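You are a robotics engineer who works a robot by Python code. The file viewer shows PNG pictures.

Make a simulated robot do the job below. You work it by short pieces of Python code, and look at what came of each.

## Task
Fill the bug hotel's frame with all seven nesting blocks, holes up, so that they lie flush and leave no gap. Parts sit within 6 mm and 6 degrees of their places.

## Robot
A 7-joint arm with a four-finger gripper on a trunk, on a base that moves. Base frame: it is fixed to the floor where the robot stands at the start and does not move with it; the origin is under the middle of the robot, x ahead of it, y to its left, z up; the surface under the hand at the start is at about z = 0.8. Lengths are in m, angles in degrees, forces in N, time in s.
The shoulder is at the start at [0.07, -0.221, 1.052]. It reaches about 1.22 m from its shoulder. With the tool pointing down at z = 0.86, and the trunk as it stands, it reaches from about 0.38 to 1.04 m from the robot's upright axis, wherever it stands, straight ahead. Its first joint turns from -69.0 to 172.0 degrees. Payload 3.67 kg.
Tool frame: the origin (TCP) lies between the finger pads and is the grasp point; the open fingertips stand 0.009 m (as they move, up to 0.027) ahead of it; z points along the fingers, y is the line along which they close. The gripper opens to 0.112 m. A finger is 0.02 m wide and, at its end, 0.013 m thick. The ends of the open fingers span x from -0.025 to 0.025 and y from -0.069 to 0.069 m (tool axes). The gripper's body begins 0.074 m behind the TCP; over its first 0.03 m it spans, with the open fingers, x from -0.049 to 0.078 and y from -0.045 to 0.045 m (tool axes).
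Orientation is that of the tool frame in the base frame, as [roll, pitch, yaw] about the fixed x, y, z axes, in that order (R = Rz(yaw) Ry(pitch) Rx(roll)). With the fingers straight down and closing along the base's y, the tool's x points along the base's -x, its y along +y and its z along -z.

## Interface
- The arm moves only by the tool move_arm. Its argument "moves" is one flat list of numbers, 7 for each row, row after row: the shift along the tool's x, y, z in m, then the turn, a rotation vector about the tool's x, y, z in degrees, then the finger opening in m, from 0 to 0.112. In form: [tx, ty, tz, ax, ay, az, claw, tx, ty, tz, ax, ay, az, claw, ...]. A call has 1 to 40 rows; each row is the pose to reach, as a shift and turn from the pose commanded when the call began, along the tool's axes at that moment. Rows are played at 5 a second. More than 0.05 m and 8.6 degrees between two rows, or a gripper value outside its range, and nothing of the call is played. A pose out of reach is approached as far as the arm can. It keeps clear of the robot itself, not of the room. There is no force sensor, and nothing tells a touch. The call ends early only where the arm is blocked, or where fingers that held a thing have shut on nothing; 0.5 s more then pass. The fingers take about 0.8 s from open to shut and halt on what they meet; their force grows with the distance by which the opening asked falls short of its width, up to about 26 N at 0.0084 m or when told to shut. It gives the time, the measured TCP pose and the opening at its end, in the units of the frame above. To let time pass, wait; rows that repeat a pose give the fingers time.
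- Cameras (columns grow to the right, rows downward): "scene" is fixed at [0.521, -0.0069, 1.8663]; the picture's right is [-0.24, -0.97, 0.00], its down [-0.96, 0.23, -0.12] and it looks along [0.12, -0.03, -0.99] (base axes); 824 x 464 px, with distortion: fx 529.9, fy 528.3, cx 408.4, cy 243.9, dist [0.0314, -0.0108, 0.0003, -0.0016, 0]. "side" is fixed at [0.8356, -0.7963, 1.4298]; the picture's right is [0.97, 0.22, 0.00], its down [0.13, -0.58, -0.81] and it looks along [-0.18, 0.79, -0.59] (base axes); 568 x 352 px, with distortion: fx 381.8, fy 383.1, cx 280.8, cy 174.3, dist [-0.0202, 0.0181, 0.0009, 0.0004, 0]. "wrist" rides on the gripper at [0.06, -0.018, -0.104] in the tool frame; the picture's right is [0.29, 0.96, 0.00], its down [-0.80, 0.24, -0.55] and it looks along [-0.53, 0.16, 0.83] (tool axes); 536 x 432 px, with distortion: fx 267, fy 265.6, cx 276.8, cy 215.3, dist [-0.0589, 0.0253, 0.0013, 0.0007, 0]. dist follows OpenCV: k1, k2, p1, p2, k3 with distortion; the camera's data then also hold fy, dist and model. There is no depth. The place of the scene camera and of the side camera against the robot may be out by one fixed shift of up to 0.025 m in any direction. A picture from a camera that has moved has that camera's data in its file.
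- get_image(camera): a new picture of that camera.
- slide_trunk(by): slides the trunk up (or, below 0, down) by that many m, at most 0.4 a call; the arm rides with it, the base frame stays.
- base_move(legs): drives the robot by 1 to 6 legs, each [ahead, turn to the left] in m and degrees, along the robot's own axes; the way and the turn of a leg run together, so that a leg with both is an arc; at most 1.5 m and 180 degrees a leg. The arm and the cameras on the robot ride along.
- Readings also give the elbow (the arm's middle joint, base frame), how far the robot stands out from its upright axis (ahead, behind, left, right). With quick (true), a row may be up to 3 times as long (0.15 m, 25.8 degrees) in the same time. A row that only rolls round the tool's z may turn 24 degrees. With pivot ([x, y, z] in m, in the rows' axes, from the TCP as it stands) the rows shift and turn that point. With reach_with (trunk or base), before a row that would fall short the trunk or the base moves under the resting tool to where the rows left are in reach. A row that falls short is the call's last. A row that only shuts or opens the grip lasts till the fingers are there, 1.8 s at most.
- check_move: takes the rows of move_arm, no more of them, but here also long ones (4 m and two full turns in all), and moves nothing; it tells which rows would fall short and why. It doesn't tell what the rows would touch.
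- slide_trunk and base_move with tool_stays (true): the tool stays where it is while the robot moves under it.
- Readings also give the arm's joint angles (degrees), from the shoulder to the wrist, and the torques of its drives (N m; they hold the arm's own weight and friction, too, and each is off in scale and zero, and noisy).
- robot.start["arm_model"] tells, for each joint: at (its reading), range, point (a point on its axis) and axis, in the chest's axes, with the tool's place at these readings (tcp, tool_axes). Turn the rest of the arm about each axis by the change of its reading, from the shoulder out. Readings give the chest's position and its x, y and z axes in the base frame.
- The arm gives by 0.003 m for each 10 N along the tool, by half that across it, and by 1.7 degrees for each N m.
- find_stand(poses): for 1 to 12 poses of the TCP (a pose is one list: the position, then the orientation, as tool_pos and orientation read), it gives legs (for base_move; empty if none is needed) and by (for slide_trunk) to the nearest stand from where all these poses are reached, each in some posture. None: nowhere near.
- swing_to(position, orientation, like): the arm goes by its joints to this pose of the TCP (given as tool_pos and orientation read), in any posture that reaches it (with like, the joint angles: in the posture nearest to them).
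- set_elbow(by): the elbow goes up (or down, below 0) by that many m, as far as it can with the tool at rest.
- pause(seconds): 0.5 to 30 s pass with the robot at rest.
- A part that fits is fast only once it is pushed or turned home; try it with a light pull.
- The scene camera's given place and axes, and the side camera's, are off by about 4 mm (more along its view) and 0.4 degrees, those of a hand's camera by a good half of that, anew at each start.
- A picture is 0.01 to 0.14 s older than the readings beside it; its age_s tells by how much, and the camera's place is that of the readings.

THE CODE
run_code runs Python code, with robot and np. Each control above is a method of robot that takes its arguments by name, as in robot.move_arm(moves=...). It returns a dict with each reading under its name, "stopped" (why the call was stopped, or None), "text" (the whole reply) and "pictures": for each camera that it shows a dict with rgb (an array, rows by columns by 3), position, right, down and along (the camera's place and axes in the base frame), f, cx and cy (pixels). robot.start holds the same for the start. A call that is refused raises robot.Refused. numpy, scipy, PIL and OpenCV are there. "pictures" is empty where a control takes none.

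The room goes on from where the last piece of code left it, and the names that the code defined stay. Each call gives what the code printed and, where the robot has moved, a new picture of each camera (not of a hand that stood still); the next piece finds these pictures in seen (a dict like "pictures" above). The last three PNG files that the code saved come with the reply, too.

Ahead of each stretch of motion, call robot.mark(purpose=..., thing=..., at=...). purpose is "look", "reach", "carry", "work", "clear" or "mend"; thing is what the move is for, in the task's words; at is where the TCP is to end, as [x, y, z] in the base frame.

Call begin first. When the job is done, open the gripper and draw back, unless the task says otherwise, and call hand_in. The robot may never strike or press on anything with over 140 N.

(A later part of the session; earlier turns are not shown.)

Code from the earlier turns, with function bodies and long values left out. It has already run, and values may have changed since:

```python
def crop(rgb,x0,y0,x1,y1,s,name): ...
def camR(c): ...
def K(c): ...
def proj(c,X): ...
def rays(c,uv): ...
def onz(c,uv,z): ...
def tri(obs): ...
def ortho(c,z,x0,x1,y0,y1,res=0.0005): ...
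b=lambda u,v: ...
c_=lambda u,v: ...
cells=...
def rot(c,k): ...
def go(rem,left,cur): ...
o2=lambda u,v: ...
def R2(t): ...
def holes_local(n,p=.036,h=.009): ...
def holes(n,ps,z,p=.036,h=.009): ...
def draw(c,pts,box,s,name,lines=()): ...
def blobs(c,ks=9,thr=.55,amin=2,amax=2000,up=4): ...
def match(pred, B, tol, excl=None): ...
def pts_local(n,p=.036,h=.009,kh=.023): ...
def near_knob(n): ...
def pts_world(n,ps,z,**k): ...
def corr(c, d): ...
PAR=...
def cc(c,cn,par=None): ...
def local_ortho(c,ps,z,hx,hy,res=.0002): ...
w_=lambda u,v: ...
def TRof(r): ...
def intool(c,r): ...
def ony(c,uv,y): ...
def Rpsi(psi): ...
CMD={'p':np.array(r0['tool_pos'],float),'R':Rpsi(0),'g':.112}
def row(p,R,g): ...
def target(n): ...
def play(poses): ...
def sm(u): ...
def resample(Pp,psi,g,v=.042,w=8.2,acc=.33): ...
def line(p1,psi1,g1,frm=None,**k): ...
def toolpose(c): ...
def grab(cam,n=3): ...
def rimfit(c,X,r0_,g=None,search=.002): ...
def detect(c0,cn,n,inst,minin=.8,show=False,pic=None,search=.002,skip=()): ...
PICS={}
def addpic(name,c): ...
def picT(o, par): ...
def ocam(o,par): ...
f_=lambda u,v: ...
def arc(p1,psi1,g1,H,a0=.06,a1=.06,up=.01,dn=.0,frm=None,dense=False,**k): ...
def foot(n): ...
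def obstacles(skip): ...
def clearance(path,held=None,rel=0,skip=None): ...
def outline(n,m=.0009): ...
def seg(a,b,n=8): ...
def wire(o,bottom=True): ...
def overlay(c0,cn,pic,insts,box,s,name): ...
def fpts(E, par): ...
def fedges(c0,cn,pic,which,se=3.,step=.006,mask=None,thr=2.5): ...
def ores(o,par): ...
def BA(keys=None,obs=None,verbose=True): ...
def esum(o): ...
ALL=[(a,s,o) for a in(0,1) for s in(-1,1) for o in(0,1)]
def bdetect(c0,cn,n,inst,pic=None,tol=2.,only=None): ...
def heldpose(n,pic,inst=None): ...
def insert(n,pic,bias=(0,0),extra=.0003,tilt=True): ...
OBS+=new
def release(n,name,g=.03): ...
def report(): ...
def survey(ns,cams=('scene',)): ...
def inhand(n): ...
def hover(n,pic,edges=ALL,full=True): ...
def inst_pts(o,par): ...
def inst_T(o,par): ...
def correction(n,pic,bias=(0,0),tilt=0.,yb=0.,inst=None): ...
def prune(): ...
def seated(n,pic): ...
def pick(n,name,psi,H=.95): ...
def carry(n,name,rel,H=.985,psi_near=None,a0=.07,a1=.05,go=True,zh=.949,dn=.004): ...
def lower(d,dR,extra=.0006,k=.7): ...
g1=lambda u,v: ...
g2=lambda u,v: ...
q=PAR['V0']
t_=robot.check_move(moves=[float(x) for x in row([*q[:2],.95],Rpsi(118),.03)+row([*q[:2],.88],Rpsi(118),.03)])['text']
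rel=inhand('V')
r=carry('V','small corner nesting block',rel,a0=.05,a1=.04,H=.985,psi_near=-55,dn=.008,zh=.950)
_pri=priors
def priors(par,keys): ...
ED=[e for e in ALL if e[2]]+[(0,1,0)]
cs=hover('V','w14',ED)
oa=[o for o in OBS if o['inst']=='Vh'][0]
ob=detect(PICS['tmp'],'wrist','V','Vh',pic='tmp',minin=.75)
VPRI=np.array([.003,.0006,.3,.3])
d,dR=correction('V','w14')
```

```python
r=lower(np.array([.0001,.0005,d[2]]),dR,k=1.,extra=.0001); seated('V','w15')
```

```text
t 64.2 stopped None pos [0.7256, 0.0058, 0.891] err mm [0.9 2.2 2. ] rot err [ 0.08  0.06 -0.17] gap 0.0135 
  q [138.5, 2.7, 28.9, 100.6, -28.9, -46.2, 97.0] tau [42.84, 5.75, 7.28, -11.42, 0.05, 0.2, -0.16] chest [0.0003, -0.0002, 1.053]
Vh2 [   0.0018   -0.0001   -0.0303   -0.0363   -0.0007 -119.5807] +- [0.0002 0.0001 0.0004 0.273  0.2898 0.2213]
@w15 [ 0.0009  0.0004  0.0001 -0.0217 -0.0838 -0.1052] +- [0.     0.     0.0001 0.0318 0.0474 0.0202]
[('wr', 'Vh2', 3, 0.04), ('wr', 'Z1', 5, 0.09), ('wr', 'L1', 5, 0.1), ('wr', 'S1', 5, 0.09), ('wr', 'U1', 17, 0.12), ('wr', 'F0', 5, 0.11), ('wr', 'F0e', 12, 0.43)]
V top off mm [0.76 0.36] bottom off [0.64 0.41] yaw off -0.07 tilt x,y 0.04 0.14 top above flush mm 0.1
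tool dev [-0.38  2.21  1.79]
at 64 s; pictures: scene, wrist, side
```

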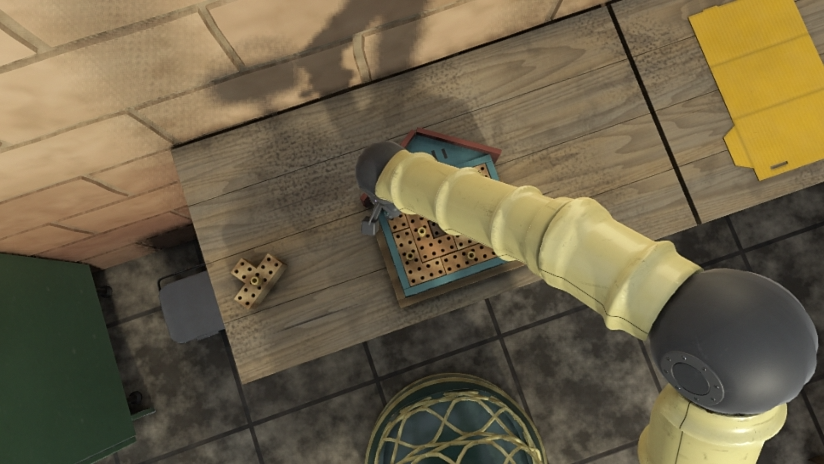

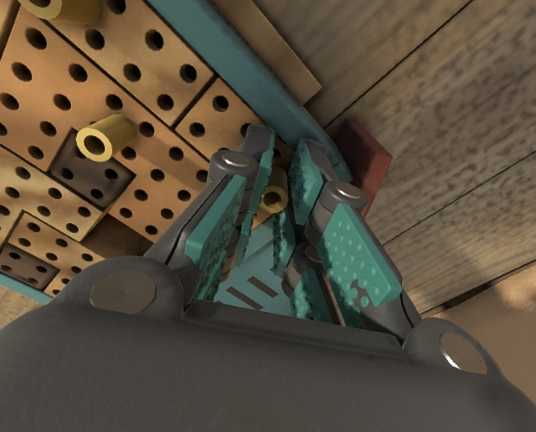

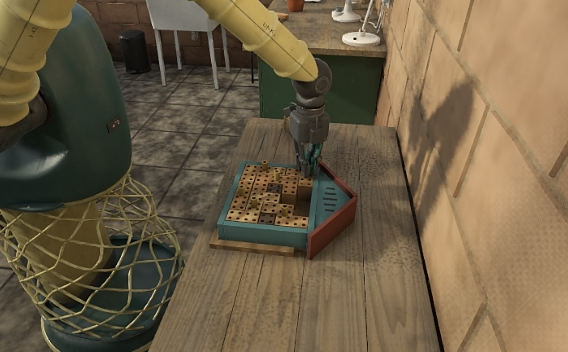

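```python
DEV=np.array([-.0002,.0017,.001])
q=PAR['T0']
t_=robot.check_move(moves=[float(x) for x in row([*q[:2],.95],Rpsi(-82),.03)+row([*q[:2],.88],Rpsi(-82),.03)])['text']; print(t_); assert 'every row' in t_
release('V','small corner nesting block',g=.028)
r=pick('T','T-shaped nesting block',-82.,H=.94)
survey('V'); rel=inhand('T'); carry('T','T-shaped nesting block',rel,go=False,a0=.07,a1=.04,H=.987,psi_near=60,dn=.008)
```

```text
every row is in reach
t 64.8 stopped None pos [0.7259, 0.0055, 0.8907] err mm [1.2 1.9 1.7] rot err [0.08 0.06 0.13] gap 0.0287 
  q [138.4, 2.7, 28.9, 100.6, -29.0, -46.2, 96.7] tau [44.03, 4.31, 7.46, -11.68, 0.22, 0.18, -0.11] chest [0.0004, -0.0002, 1.053]
13 [  7.  15.  28.  39.  61.  93. 127. 163. 197. 215. 215. 215. 215.]
t 68.5 stopped None pos [0.6429, 0.285, 0.8792] err mm [ 0.3  0.2 -1.2] rot err [ 0.13 -0.18  0.1 ] gap 0.0341 
  q [133.9, -15.7, 45.4, 88.9, -29.5, -51.0, 144.5] tau [41.09, 18.36, 8.68, -12.75, 0.14, 0.2, -0.09] chest [0.0004, -0.0, 1.0535]
t 69.3 stopped None pos [0.6429, 0.2838, 0.8807] err mm [ 0.3 -1.   0.3] rot err [ 0.11 -0.08  0.2 ] gap 0.0102 
  q [133.9, -15.6, 45.4, 88.9, -29.4, -51.1, 144.3] tau [40.35, 18.59, 8.23, -12.58, 0.23, 0.42, 0.01] chest [0.0004, -0.0001, 1.0535]
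posts scene 8 [0.07 0.01]
[('sc', 'V1', 9, 0.06)]
 placed I [-0.35  0.5 ] 0.56
 placed Z [0.   0.07] -0.13
 placed V [1.01 0.36] 0.45
 placed L [0.03 0.08] -0.24
 placed S [0.25 0.27] 0.11
 placed U [0.58 0.21] 0.23
Th [  0.0001  -0.0002  -0.0298   0.0229  -0.4863 122.7344] +- [0.0001 0.0001 0.0003 0.2146 0.4729 0.1007]
[('wr', 'Th', 5, 0.07)]
expected rel 122.79164512197528
22 62.487510454199594 [190. 188. 175. 156. 138. 120. 103.  87.  72.  59.  46.  36.  30.  23.  22.  22.  22.  22.  29.  15.  10.   8.] 8.0
every row is in reach
at 69 s; pictures: scene, wrist, side
```

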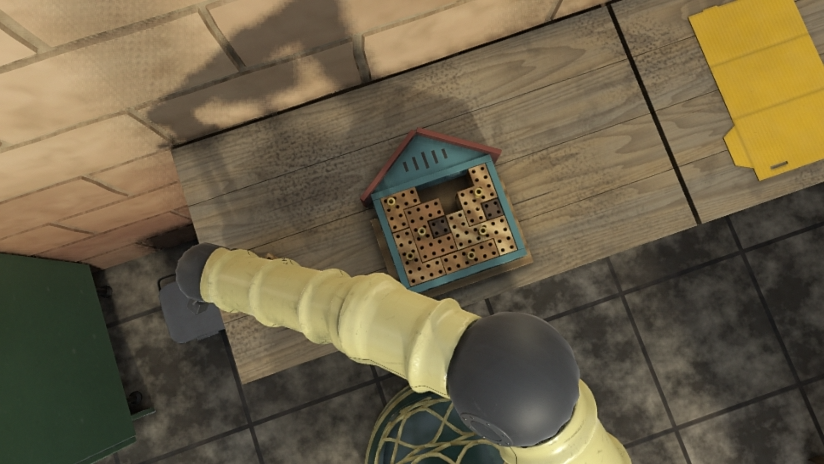

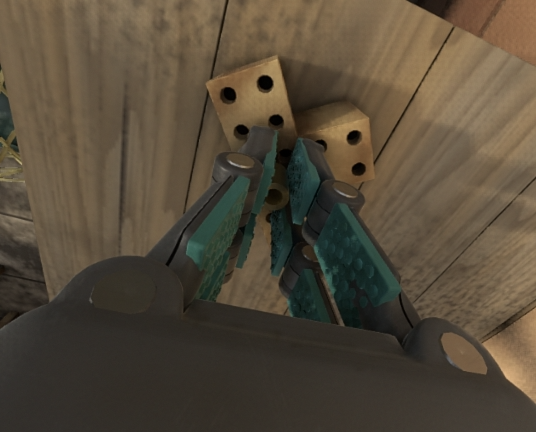

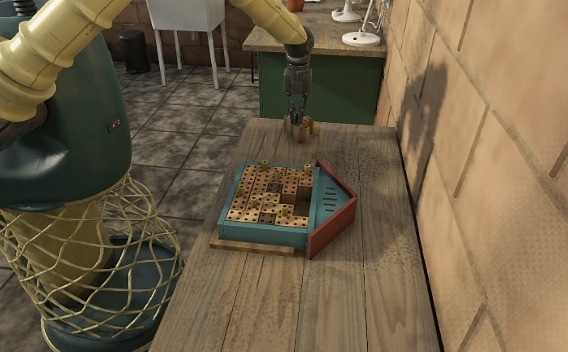

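```python
DEV=np.array([-.0002,.0011,.0008])
r=carry('T','T-shaped nesting block',rel,a0=.07,a1=.04,H=.987,psi_near=60,dn=.008,zh=.948)
ED=[e for e in ALL if e[2] and e!=(0,1,1)]
cs=hover('T','w16',ED); prune(); d,dR=correction('T','w16',bias=(.0002,.0003))
```

```text
22 62.487510454199594 [190. 188. 175. 156. 138. 120. 103.  87.  73.  59.  47.  36.  30.  23.  22.  22.  22.  22.  29.  15.  10.   7.] 7.0
t 74.1 stopped None pos [0.7344, -0.1053, 0.9479] err mm [-0.1 -0.4 -0.1] rot err [0.18 0.13 0.11] gap 0.0102 
  q [122.3, 33.7, 60.0, 102.2, -65.4, -75.1, -4.5] tau [46.47, -5.51, 19.13, -7.34, 0.05, -0.03, -0.08] chest [0.0004, -0.0002, 1.0532]
tool-cmd [ 1.1  2.2 -1.6] [0.05 0.01 0.17]
wrist [ 0.0022  0.0003  0.0009 -0.1899 -0.1026 -0.1885] +- [0.0002 0.0011 0.0017 0.029  0.0406 0.0534]
g [ 0.8501  0.8603  0.0361  0.009   0.0243 -0.0001] +- [0.002  0.002  0.     0.     0.0001 0.0001]
F0 [ 0.661  -0.0922  5.2187] +- [0.0002 0.0002 0.0607]
fd [ 0.0007  0.0143 -0.0006] +- [0.     0.     0.0001]
Th [ -0.       0.      -0.0299  -0.0612   0.1671 122.5395] +- [0.0001 0.0002 0.0021 0.4321 0.5859 0.1312]
@w16 [-0.0009 -0.0006  0.0016  0.0994  0.0364 -0.1141] +- [0.0002 0.0002 0.0002 0.0464 0.0445 0.0339]
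[('wr', 'F0e', 14, 0.18), ('sc', 'V1', 9, 0.06), ('wr', 'Th', 5, 0.12), ('wr', 'I1', 10, 0.07), ('wr', 'Z1', 10, 0.09), ('wr', 'L1', 14, 0.07), ('wr', 'S1', 13, 0.14), ('wr', 'U1', 12, 0.06), ('wr', 'F0', 1, 0.09), ('wr', 'F0e', 16, 0.25)]
[((0, -1, 1), 10, -0.17), ((1, 1, 1), 6, 0.06)]
T top off mm [0.23 0.31] bottom off [0.16 0.29] yaw off -0.14 tilt x,y -0.03 0.07 top above flush mm 57.8
 placed I [-0.31  0.53] 0.57
 placed Z [0.04 0.09] -0.13
 placed V [1.04 0.33] 0.44
 placed L [0.06 0.06] -0.22
 placed S [0.33 0.23] 0.13
 placed U [0.63 0.18] 0.21
T top off mm [0.23 0.31] bottom off [0.16 0.29] yaw off -0.14 tilt x,y -0.03 0.07 top above flush mm 57.8
corr [  0.02   0.01 -57.85] [ 0.   -0.    0.14] tool dev [0.17 1.52 0.01]
at 74 s; pictures: scene, wrist, side, a.png
```

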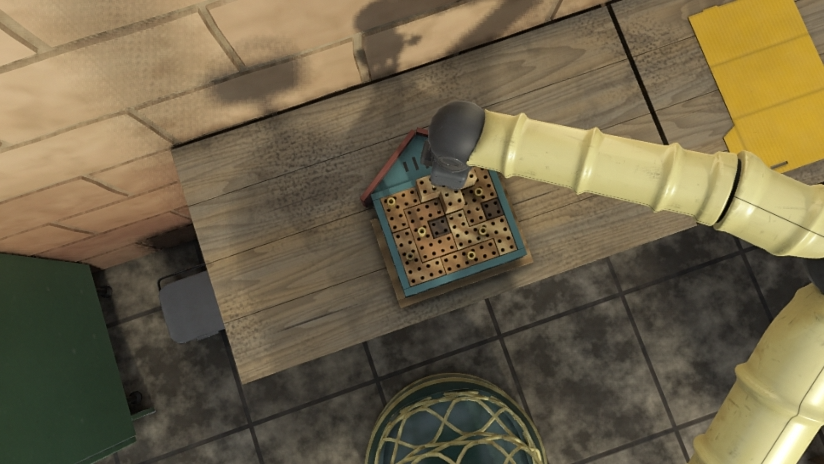

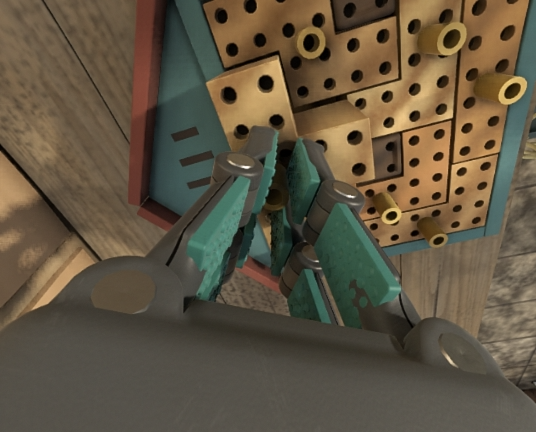

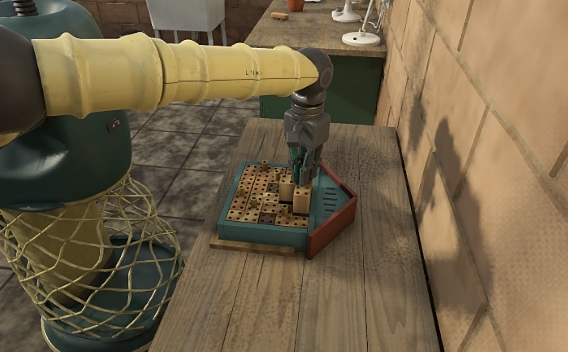

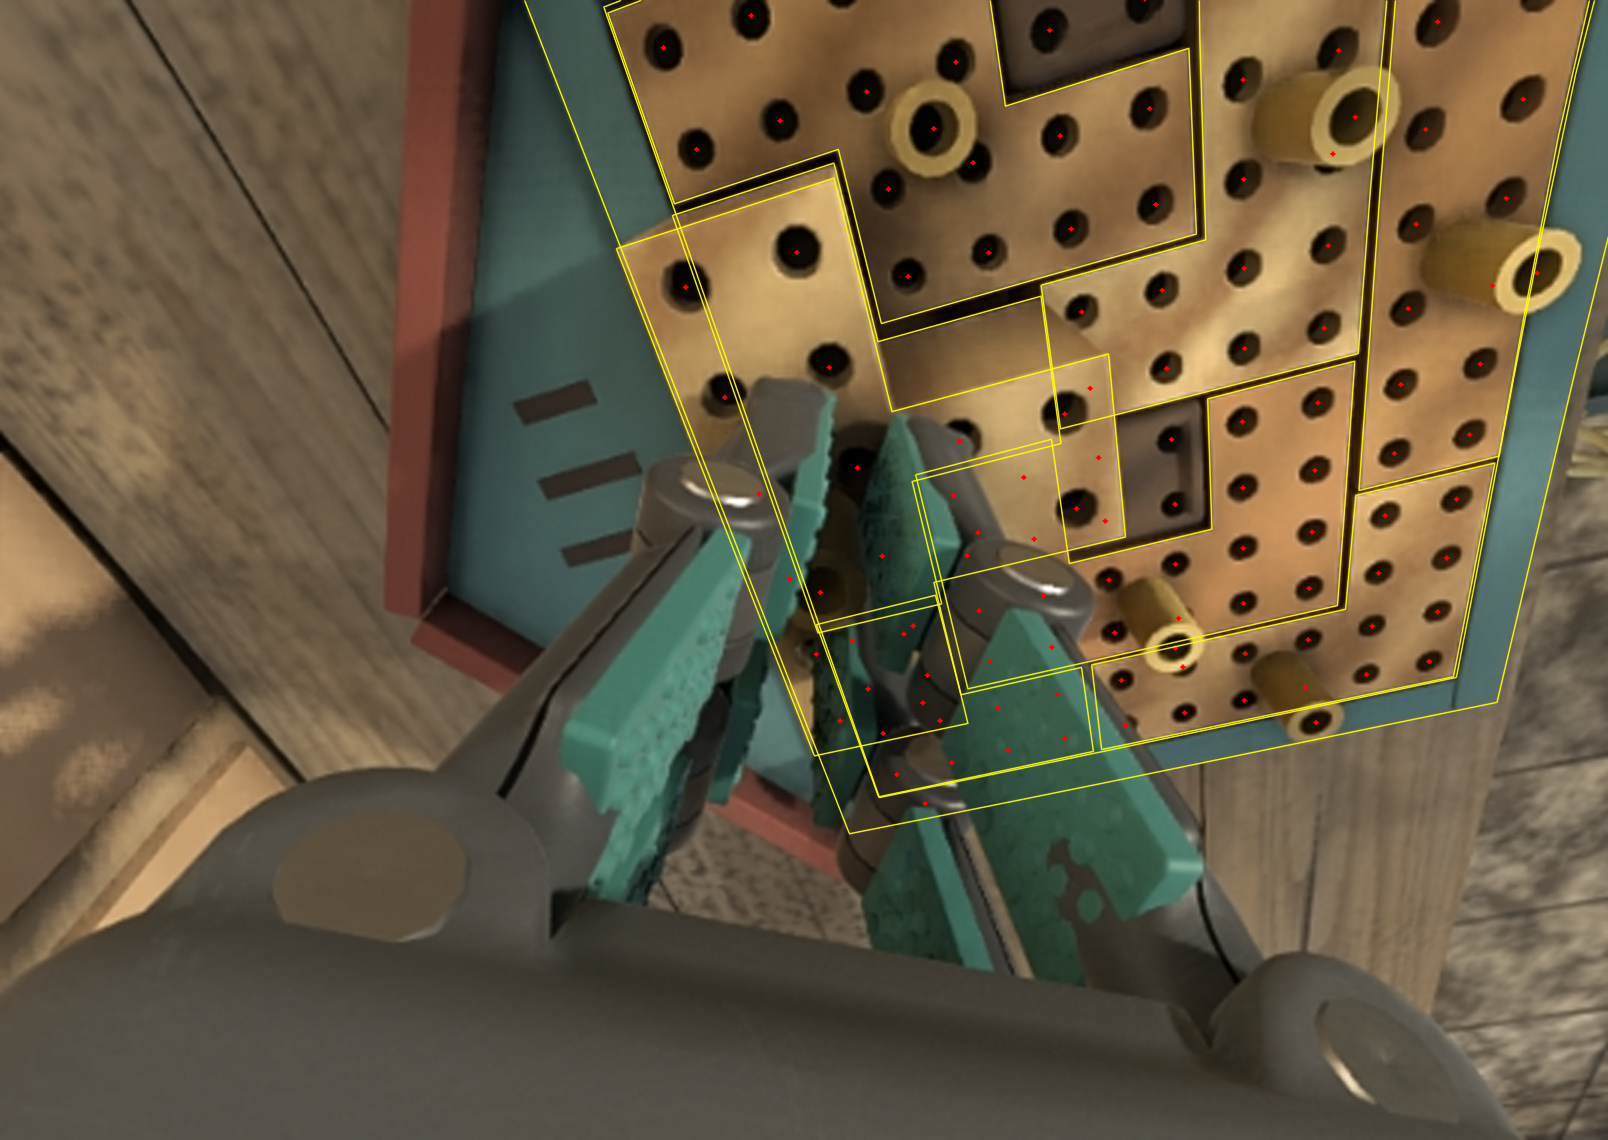

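```python
r=lower(d,dR,k=1.); seated('T','w17')
```

```text
t 76.1 stopped None pos [0.7348, -0.1036, 0.8903] err mm [0.3 1.2 0.7] rot err [ 0.18  0.13 -0.13] gap 0.0102 
  q [119.0, 33.4, 58.0, 103.3, -68.8, -71.0, -3.0] tau [44.72, -5.96, 17.64, -6.04, 0.13, 0.06, -0.16] chest [0.0003, -0.0005, 1.0537]
Th2 [ -0.       0.      -0.0299  -0.0383   0.3479 122.5941] +- [0.0001 0.0001 0.0004 0.4057 0.6062 0.1114]
@w17 [-0.0001  0.0001  0.0004  0.0922 -0.0065 -0.0187] +- [0.     0.     0.0001 0.0292 0.0352 0.013 ]
[('wr', 'Th2', 6, 0.13), ('wr', 'Z1', 10, 0.08), ('wr', 'L1', 9, 0.08), ('wr', 'S1', 11, 0.18), ('wr', 'U1', 11, 0.08), ('wr', 'F0', 2, 0.06), ('wr', 'F0e', 31, 0.22)]
T top off mm [ 0.73 -0.05] bottom off [ 0.64 -0.22] yaw off -0.17 tilt x,y -0.2 0.08 top above flush mm 0.5
tool dev [0.6  1.23 1.15]
at 76 s; pictures: scene, wrist, side
```

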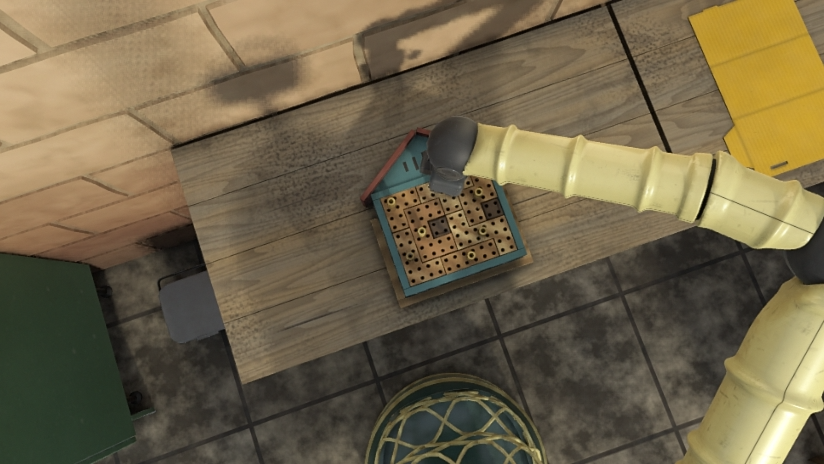

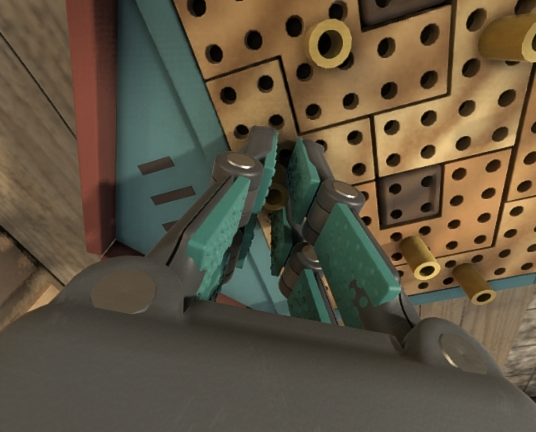

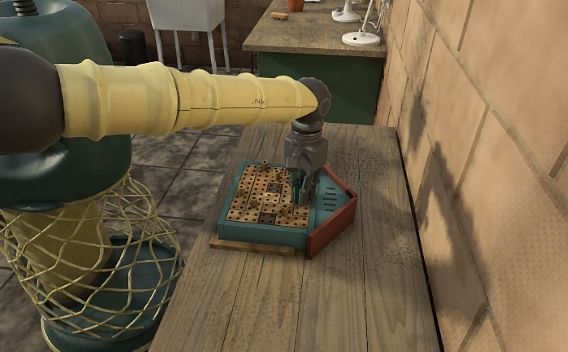

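```python
release('T','T-shaped nesting block',g=.03)
p0=CMD['p'].copy(); E_=np.array([.70,-.26,1.06]); u=np.linspace(0,1,80)[:,None]
A=p0+[0,0,.035]; Bm=np.array([p0[0],p0[1],1.02])
Pp=np.vstack([p0+u*(A-p0),(1-u)**2*A+2*u*(1-u)*Bm+u*u*E_])
gg=np.r_[np.full(80,.03),.03+.082*u[:,0]]
path=resample(Pp,np.full(160,CMD['psi']),np.minimum(gg,.112))
robot.mark(purpose='clear',thing='bug hotel',at=[float(x) for x in E_])
r=play(path)
survey('IZVLSTU')
Sf,Df=grab('scene'),grab('side')
for n in 'IZVLSTU':
    a=bdetect(Sf,'scene',n,n+'1',tol=1.2); b2=bdetect(Df,'side',n,n+'1',tol=1.2)
    zs=[tri([(ocam(a,PAR),a['uv'][list(a['i']).index(i)]),(ocam(b2,PAR),b2['uv'][list(b2['i']).index(i)])])[0][2] for i in set(a['i'])&set(b2['i']) if i<len(cells[n])*4]
    print(n,len(zs),'top vs posts mm',round((np.median(zs)-PAR['g'][1])*1e3,1))
crop(Sf['rgb'],350,115,545,315,6,'a.png'); crop(Df['rgb'],200,140,370,270,7,'b.png')
```

```text
t 76.9 stopped None pos [0.7346, -0.1043, 0.8905] err mm [0.1 0.5 0.9] rot err [ 0.05  0.09 -0.13] gap 0.0297 
  q [119.0, 33.4, 57.9, 103.4, -68.8, -71.1, -3.0] tau [45.44, -4.55, 18.49, -5.53, 0.19, 0.22, -0.05] chest [0.0004, -0.0004, 1.0537]
t 79.5 stopped None pos [0.7007, -0.2601, 1.0599] err mm [ 0.7 -0.1 -0.1] rot err [-0.   -0.   -0.13] gap 0.1119 
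  q [132.7, 48.6, 59.5, 104.4, -63.3, -87.3, -14.9] tau [37.46, -15.13, 17.81, -7.88, 0.24, 0.02, 0.01] chest [0.0004, -0.0007, 1.0533]
posts scene 8 [ 0.05 -0.02]
[('sc', 'I1', 9, 0.06), ('sc', 'Z1', 17, 0.1), ('sc', 'V1', 9, 0.06), ('sc', 'L1', 13, 0.09), ('sc', 'S1', 13, 0.09), ('sc', 'T1', 13, 0.1), ('sc', 'U1', 17, 0.08)]
 placed I [-0.37  0.51] 0.74
 placed Z [0.11 0.1 ] -0.0
 placed V [0.86 0.29] 0.2
 placed L [0.03 0.18] -0.21
 placed S [0.4  0.25] 0.13
 placed T [0.74 0.17] -0.18
 placed U [0.57 0.22] 0.19
I 8 top vs posts mm -0.2
Z 16 top vs posts mm -0.3
V 3 top vs posts mm -0.3
L 10 top vs posts mm -0.4
S 11 top vs posts mm -0.1
T 11 top vs posts mm -0.4
U 11 top vs posts mm -0.3
at 80 s; pictures: scene, wrist, side, a.png, b.png
```

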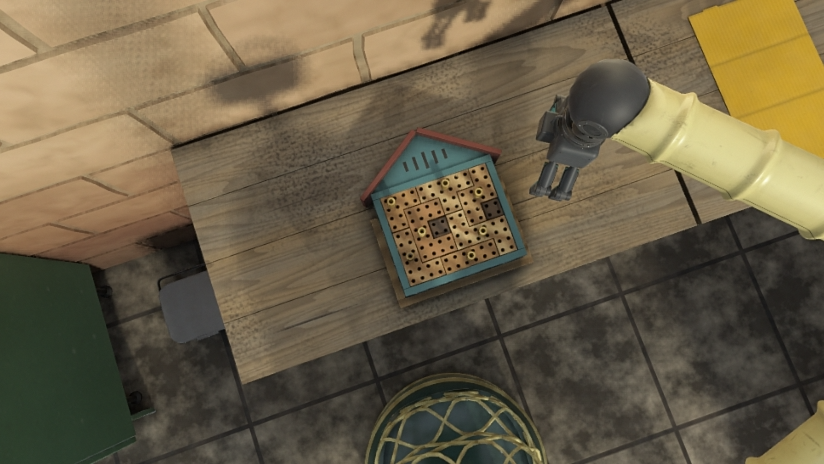

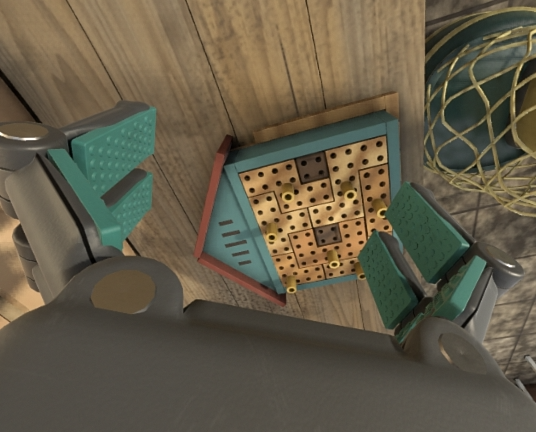

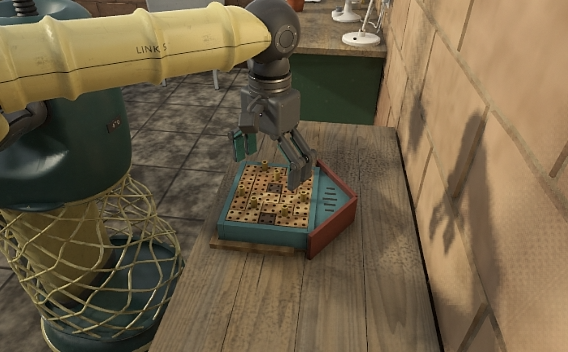

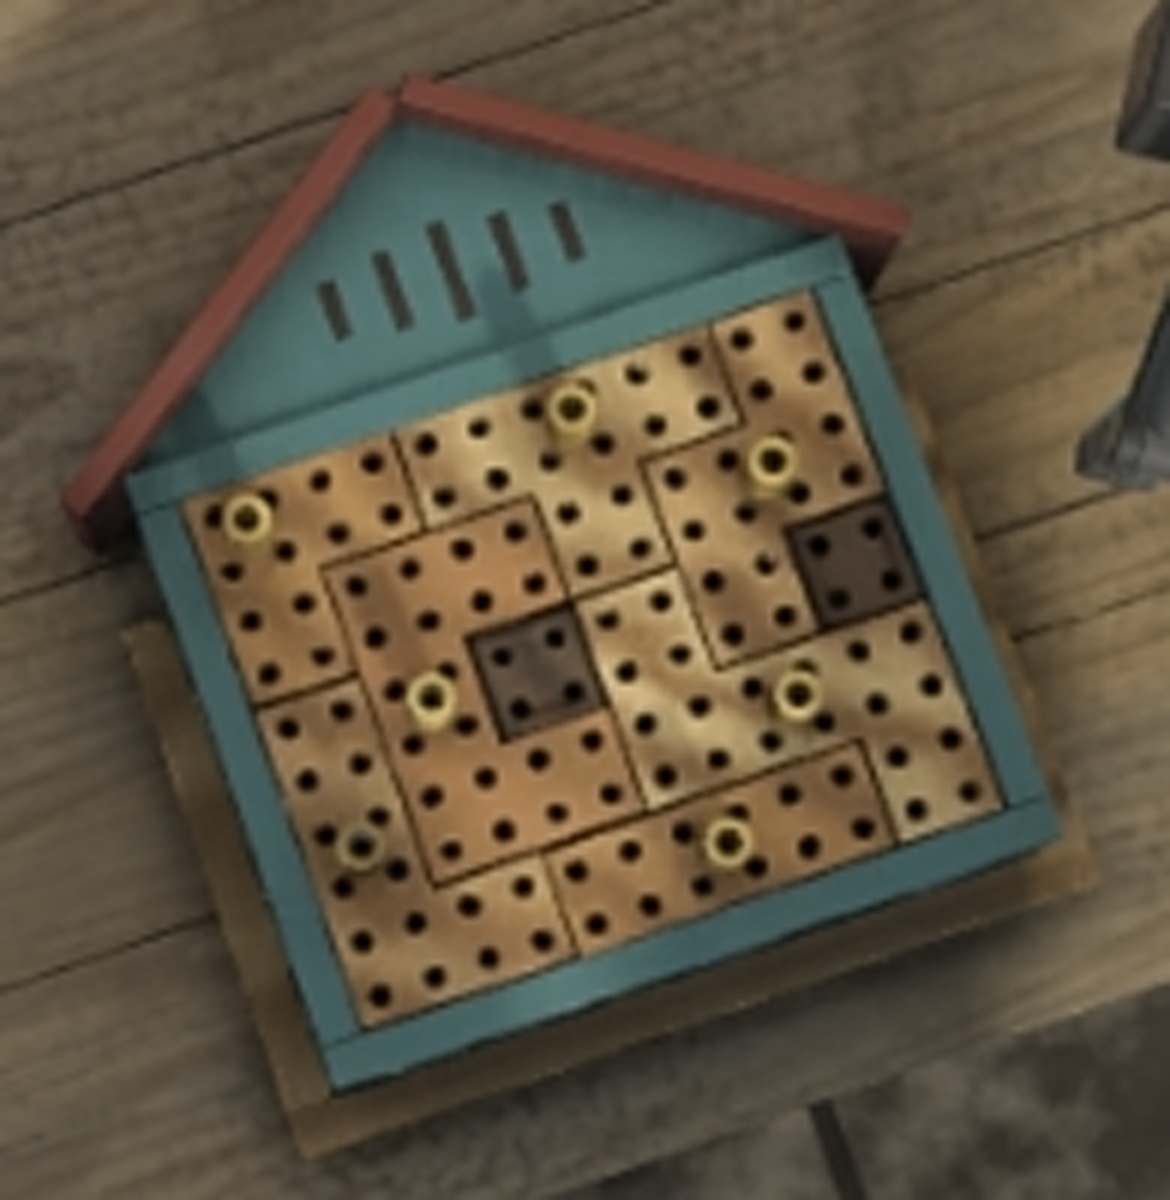

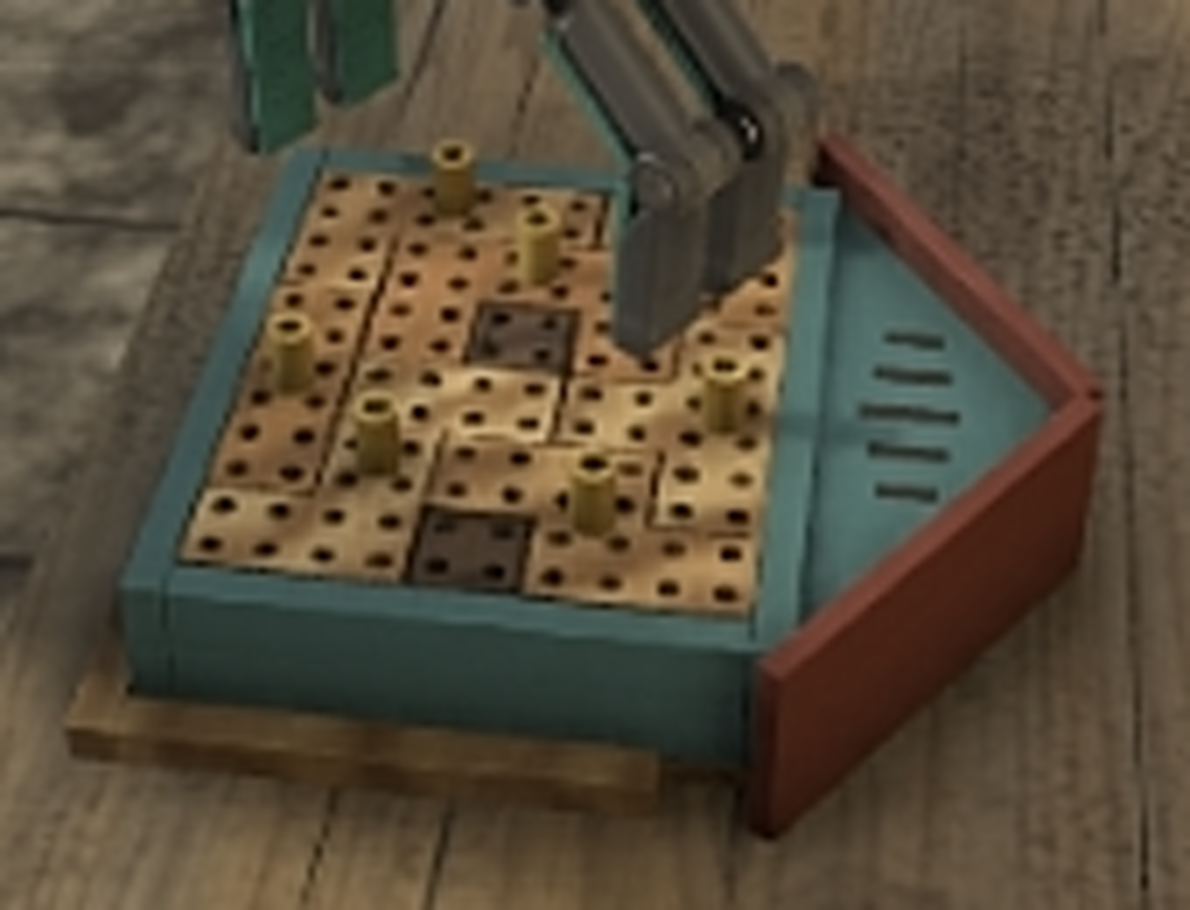

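Request:
hand_in()

```text
Handed in.
```

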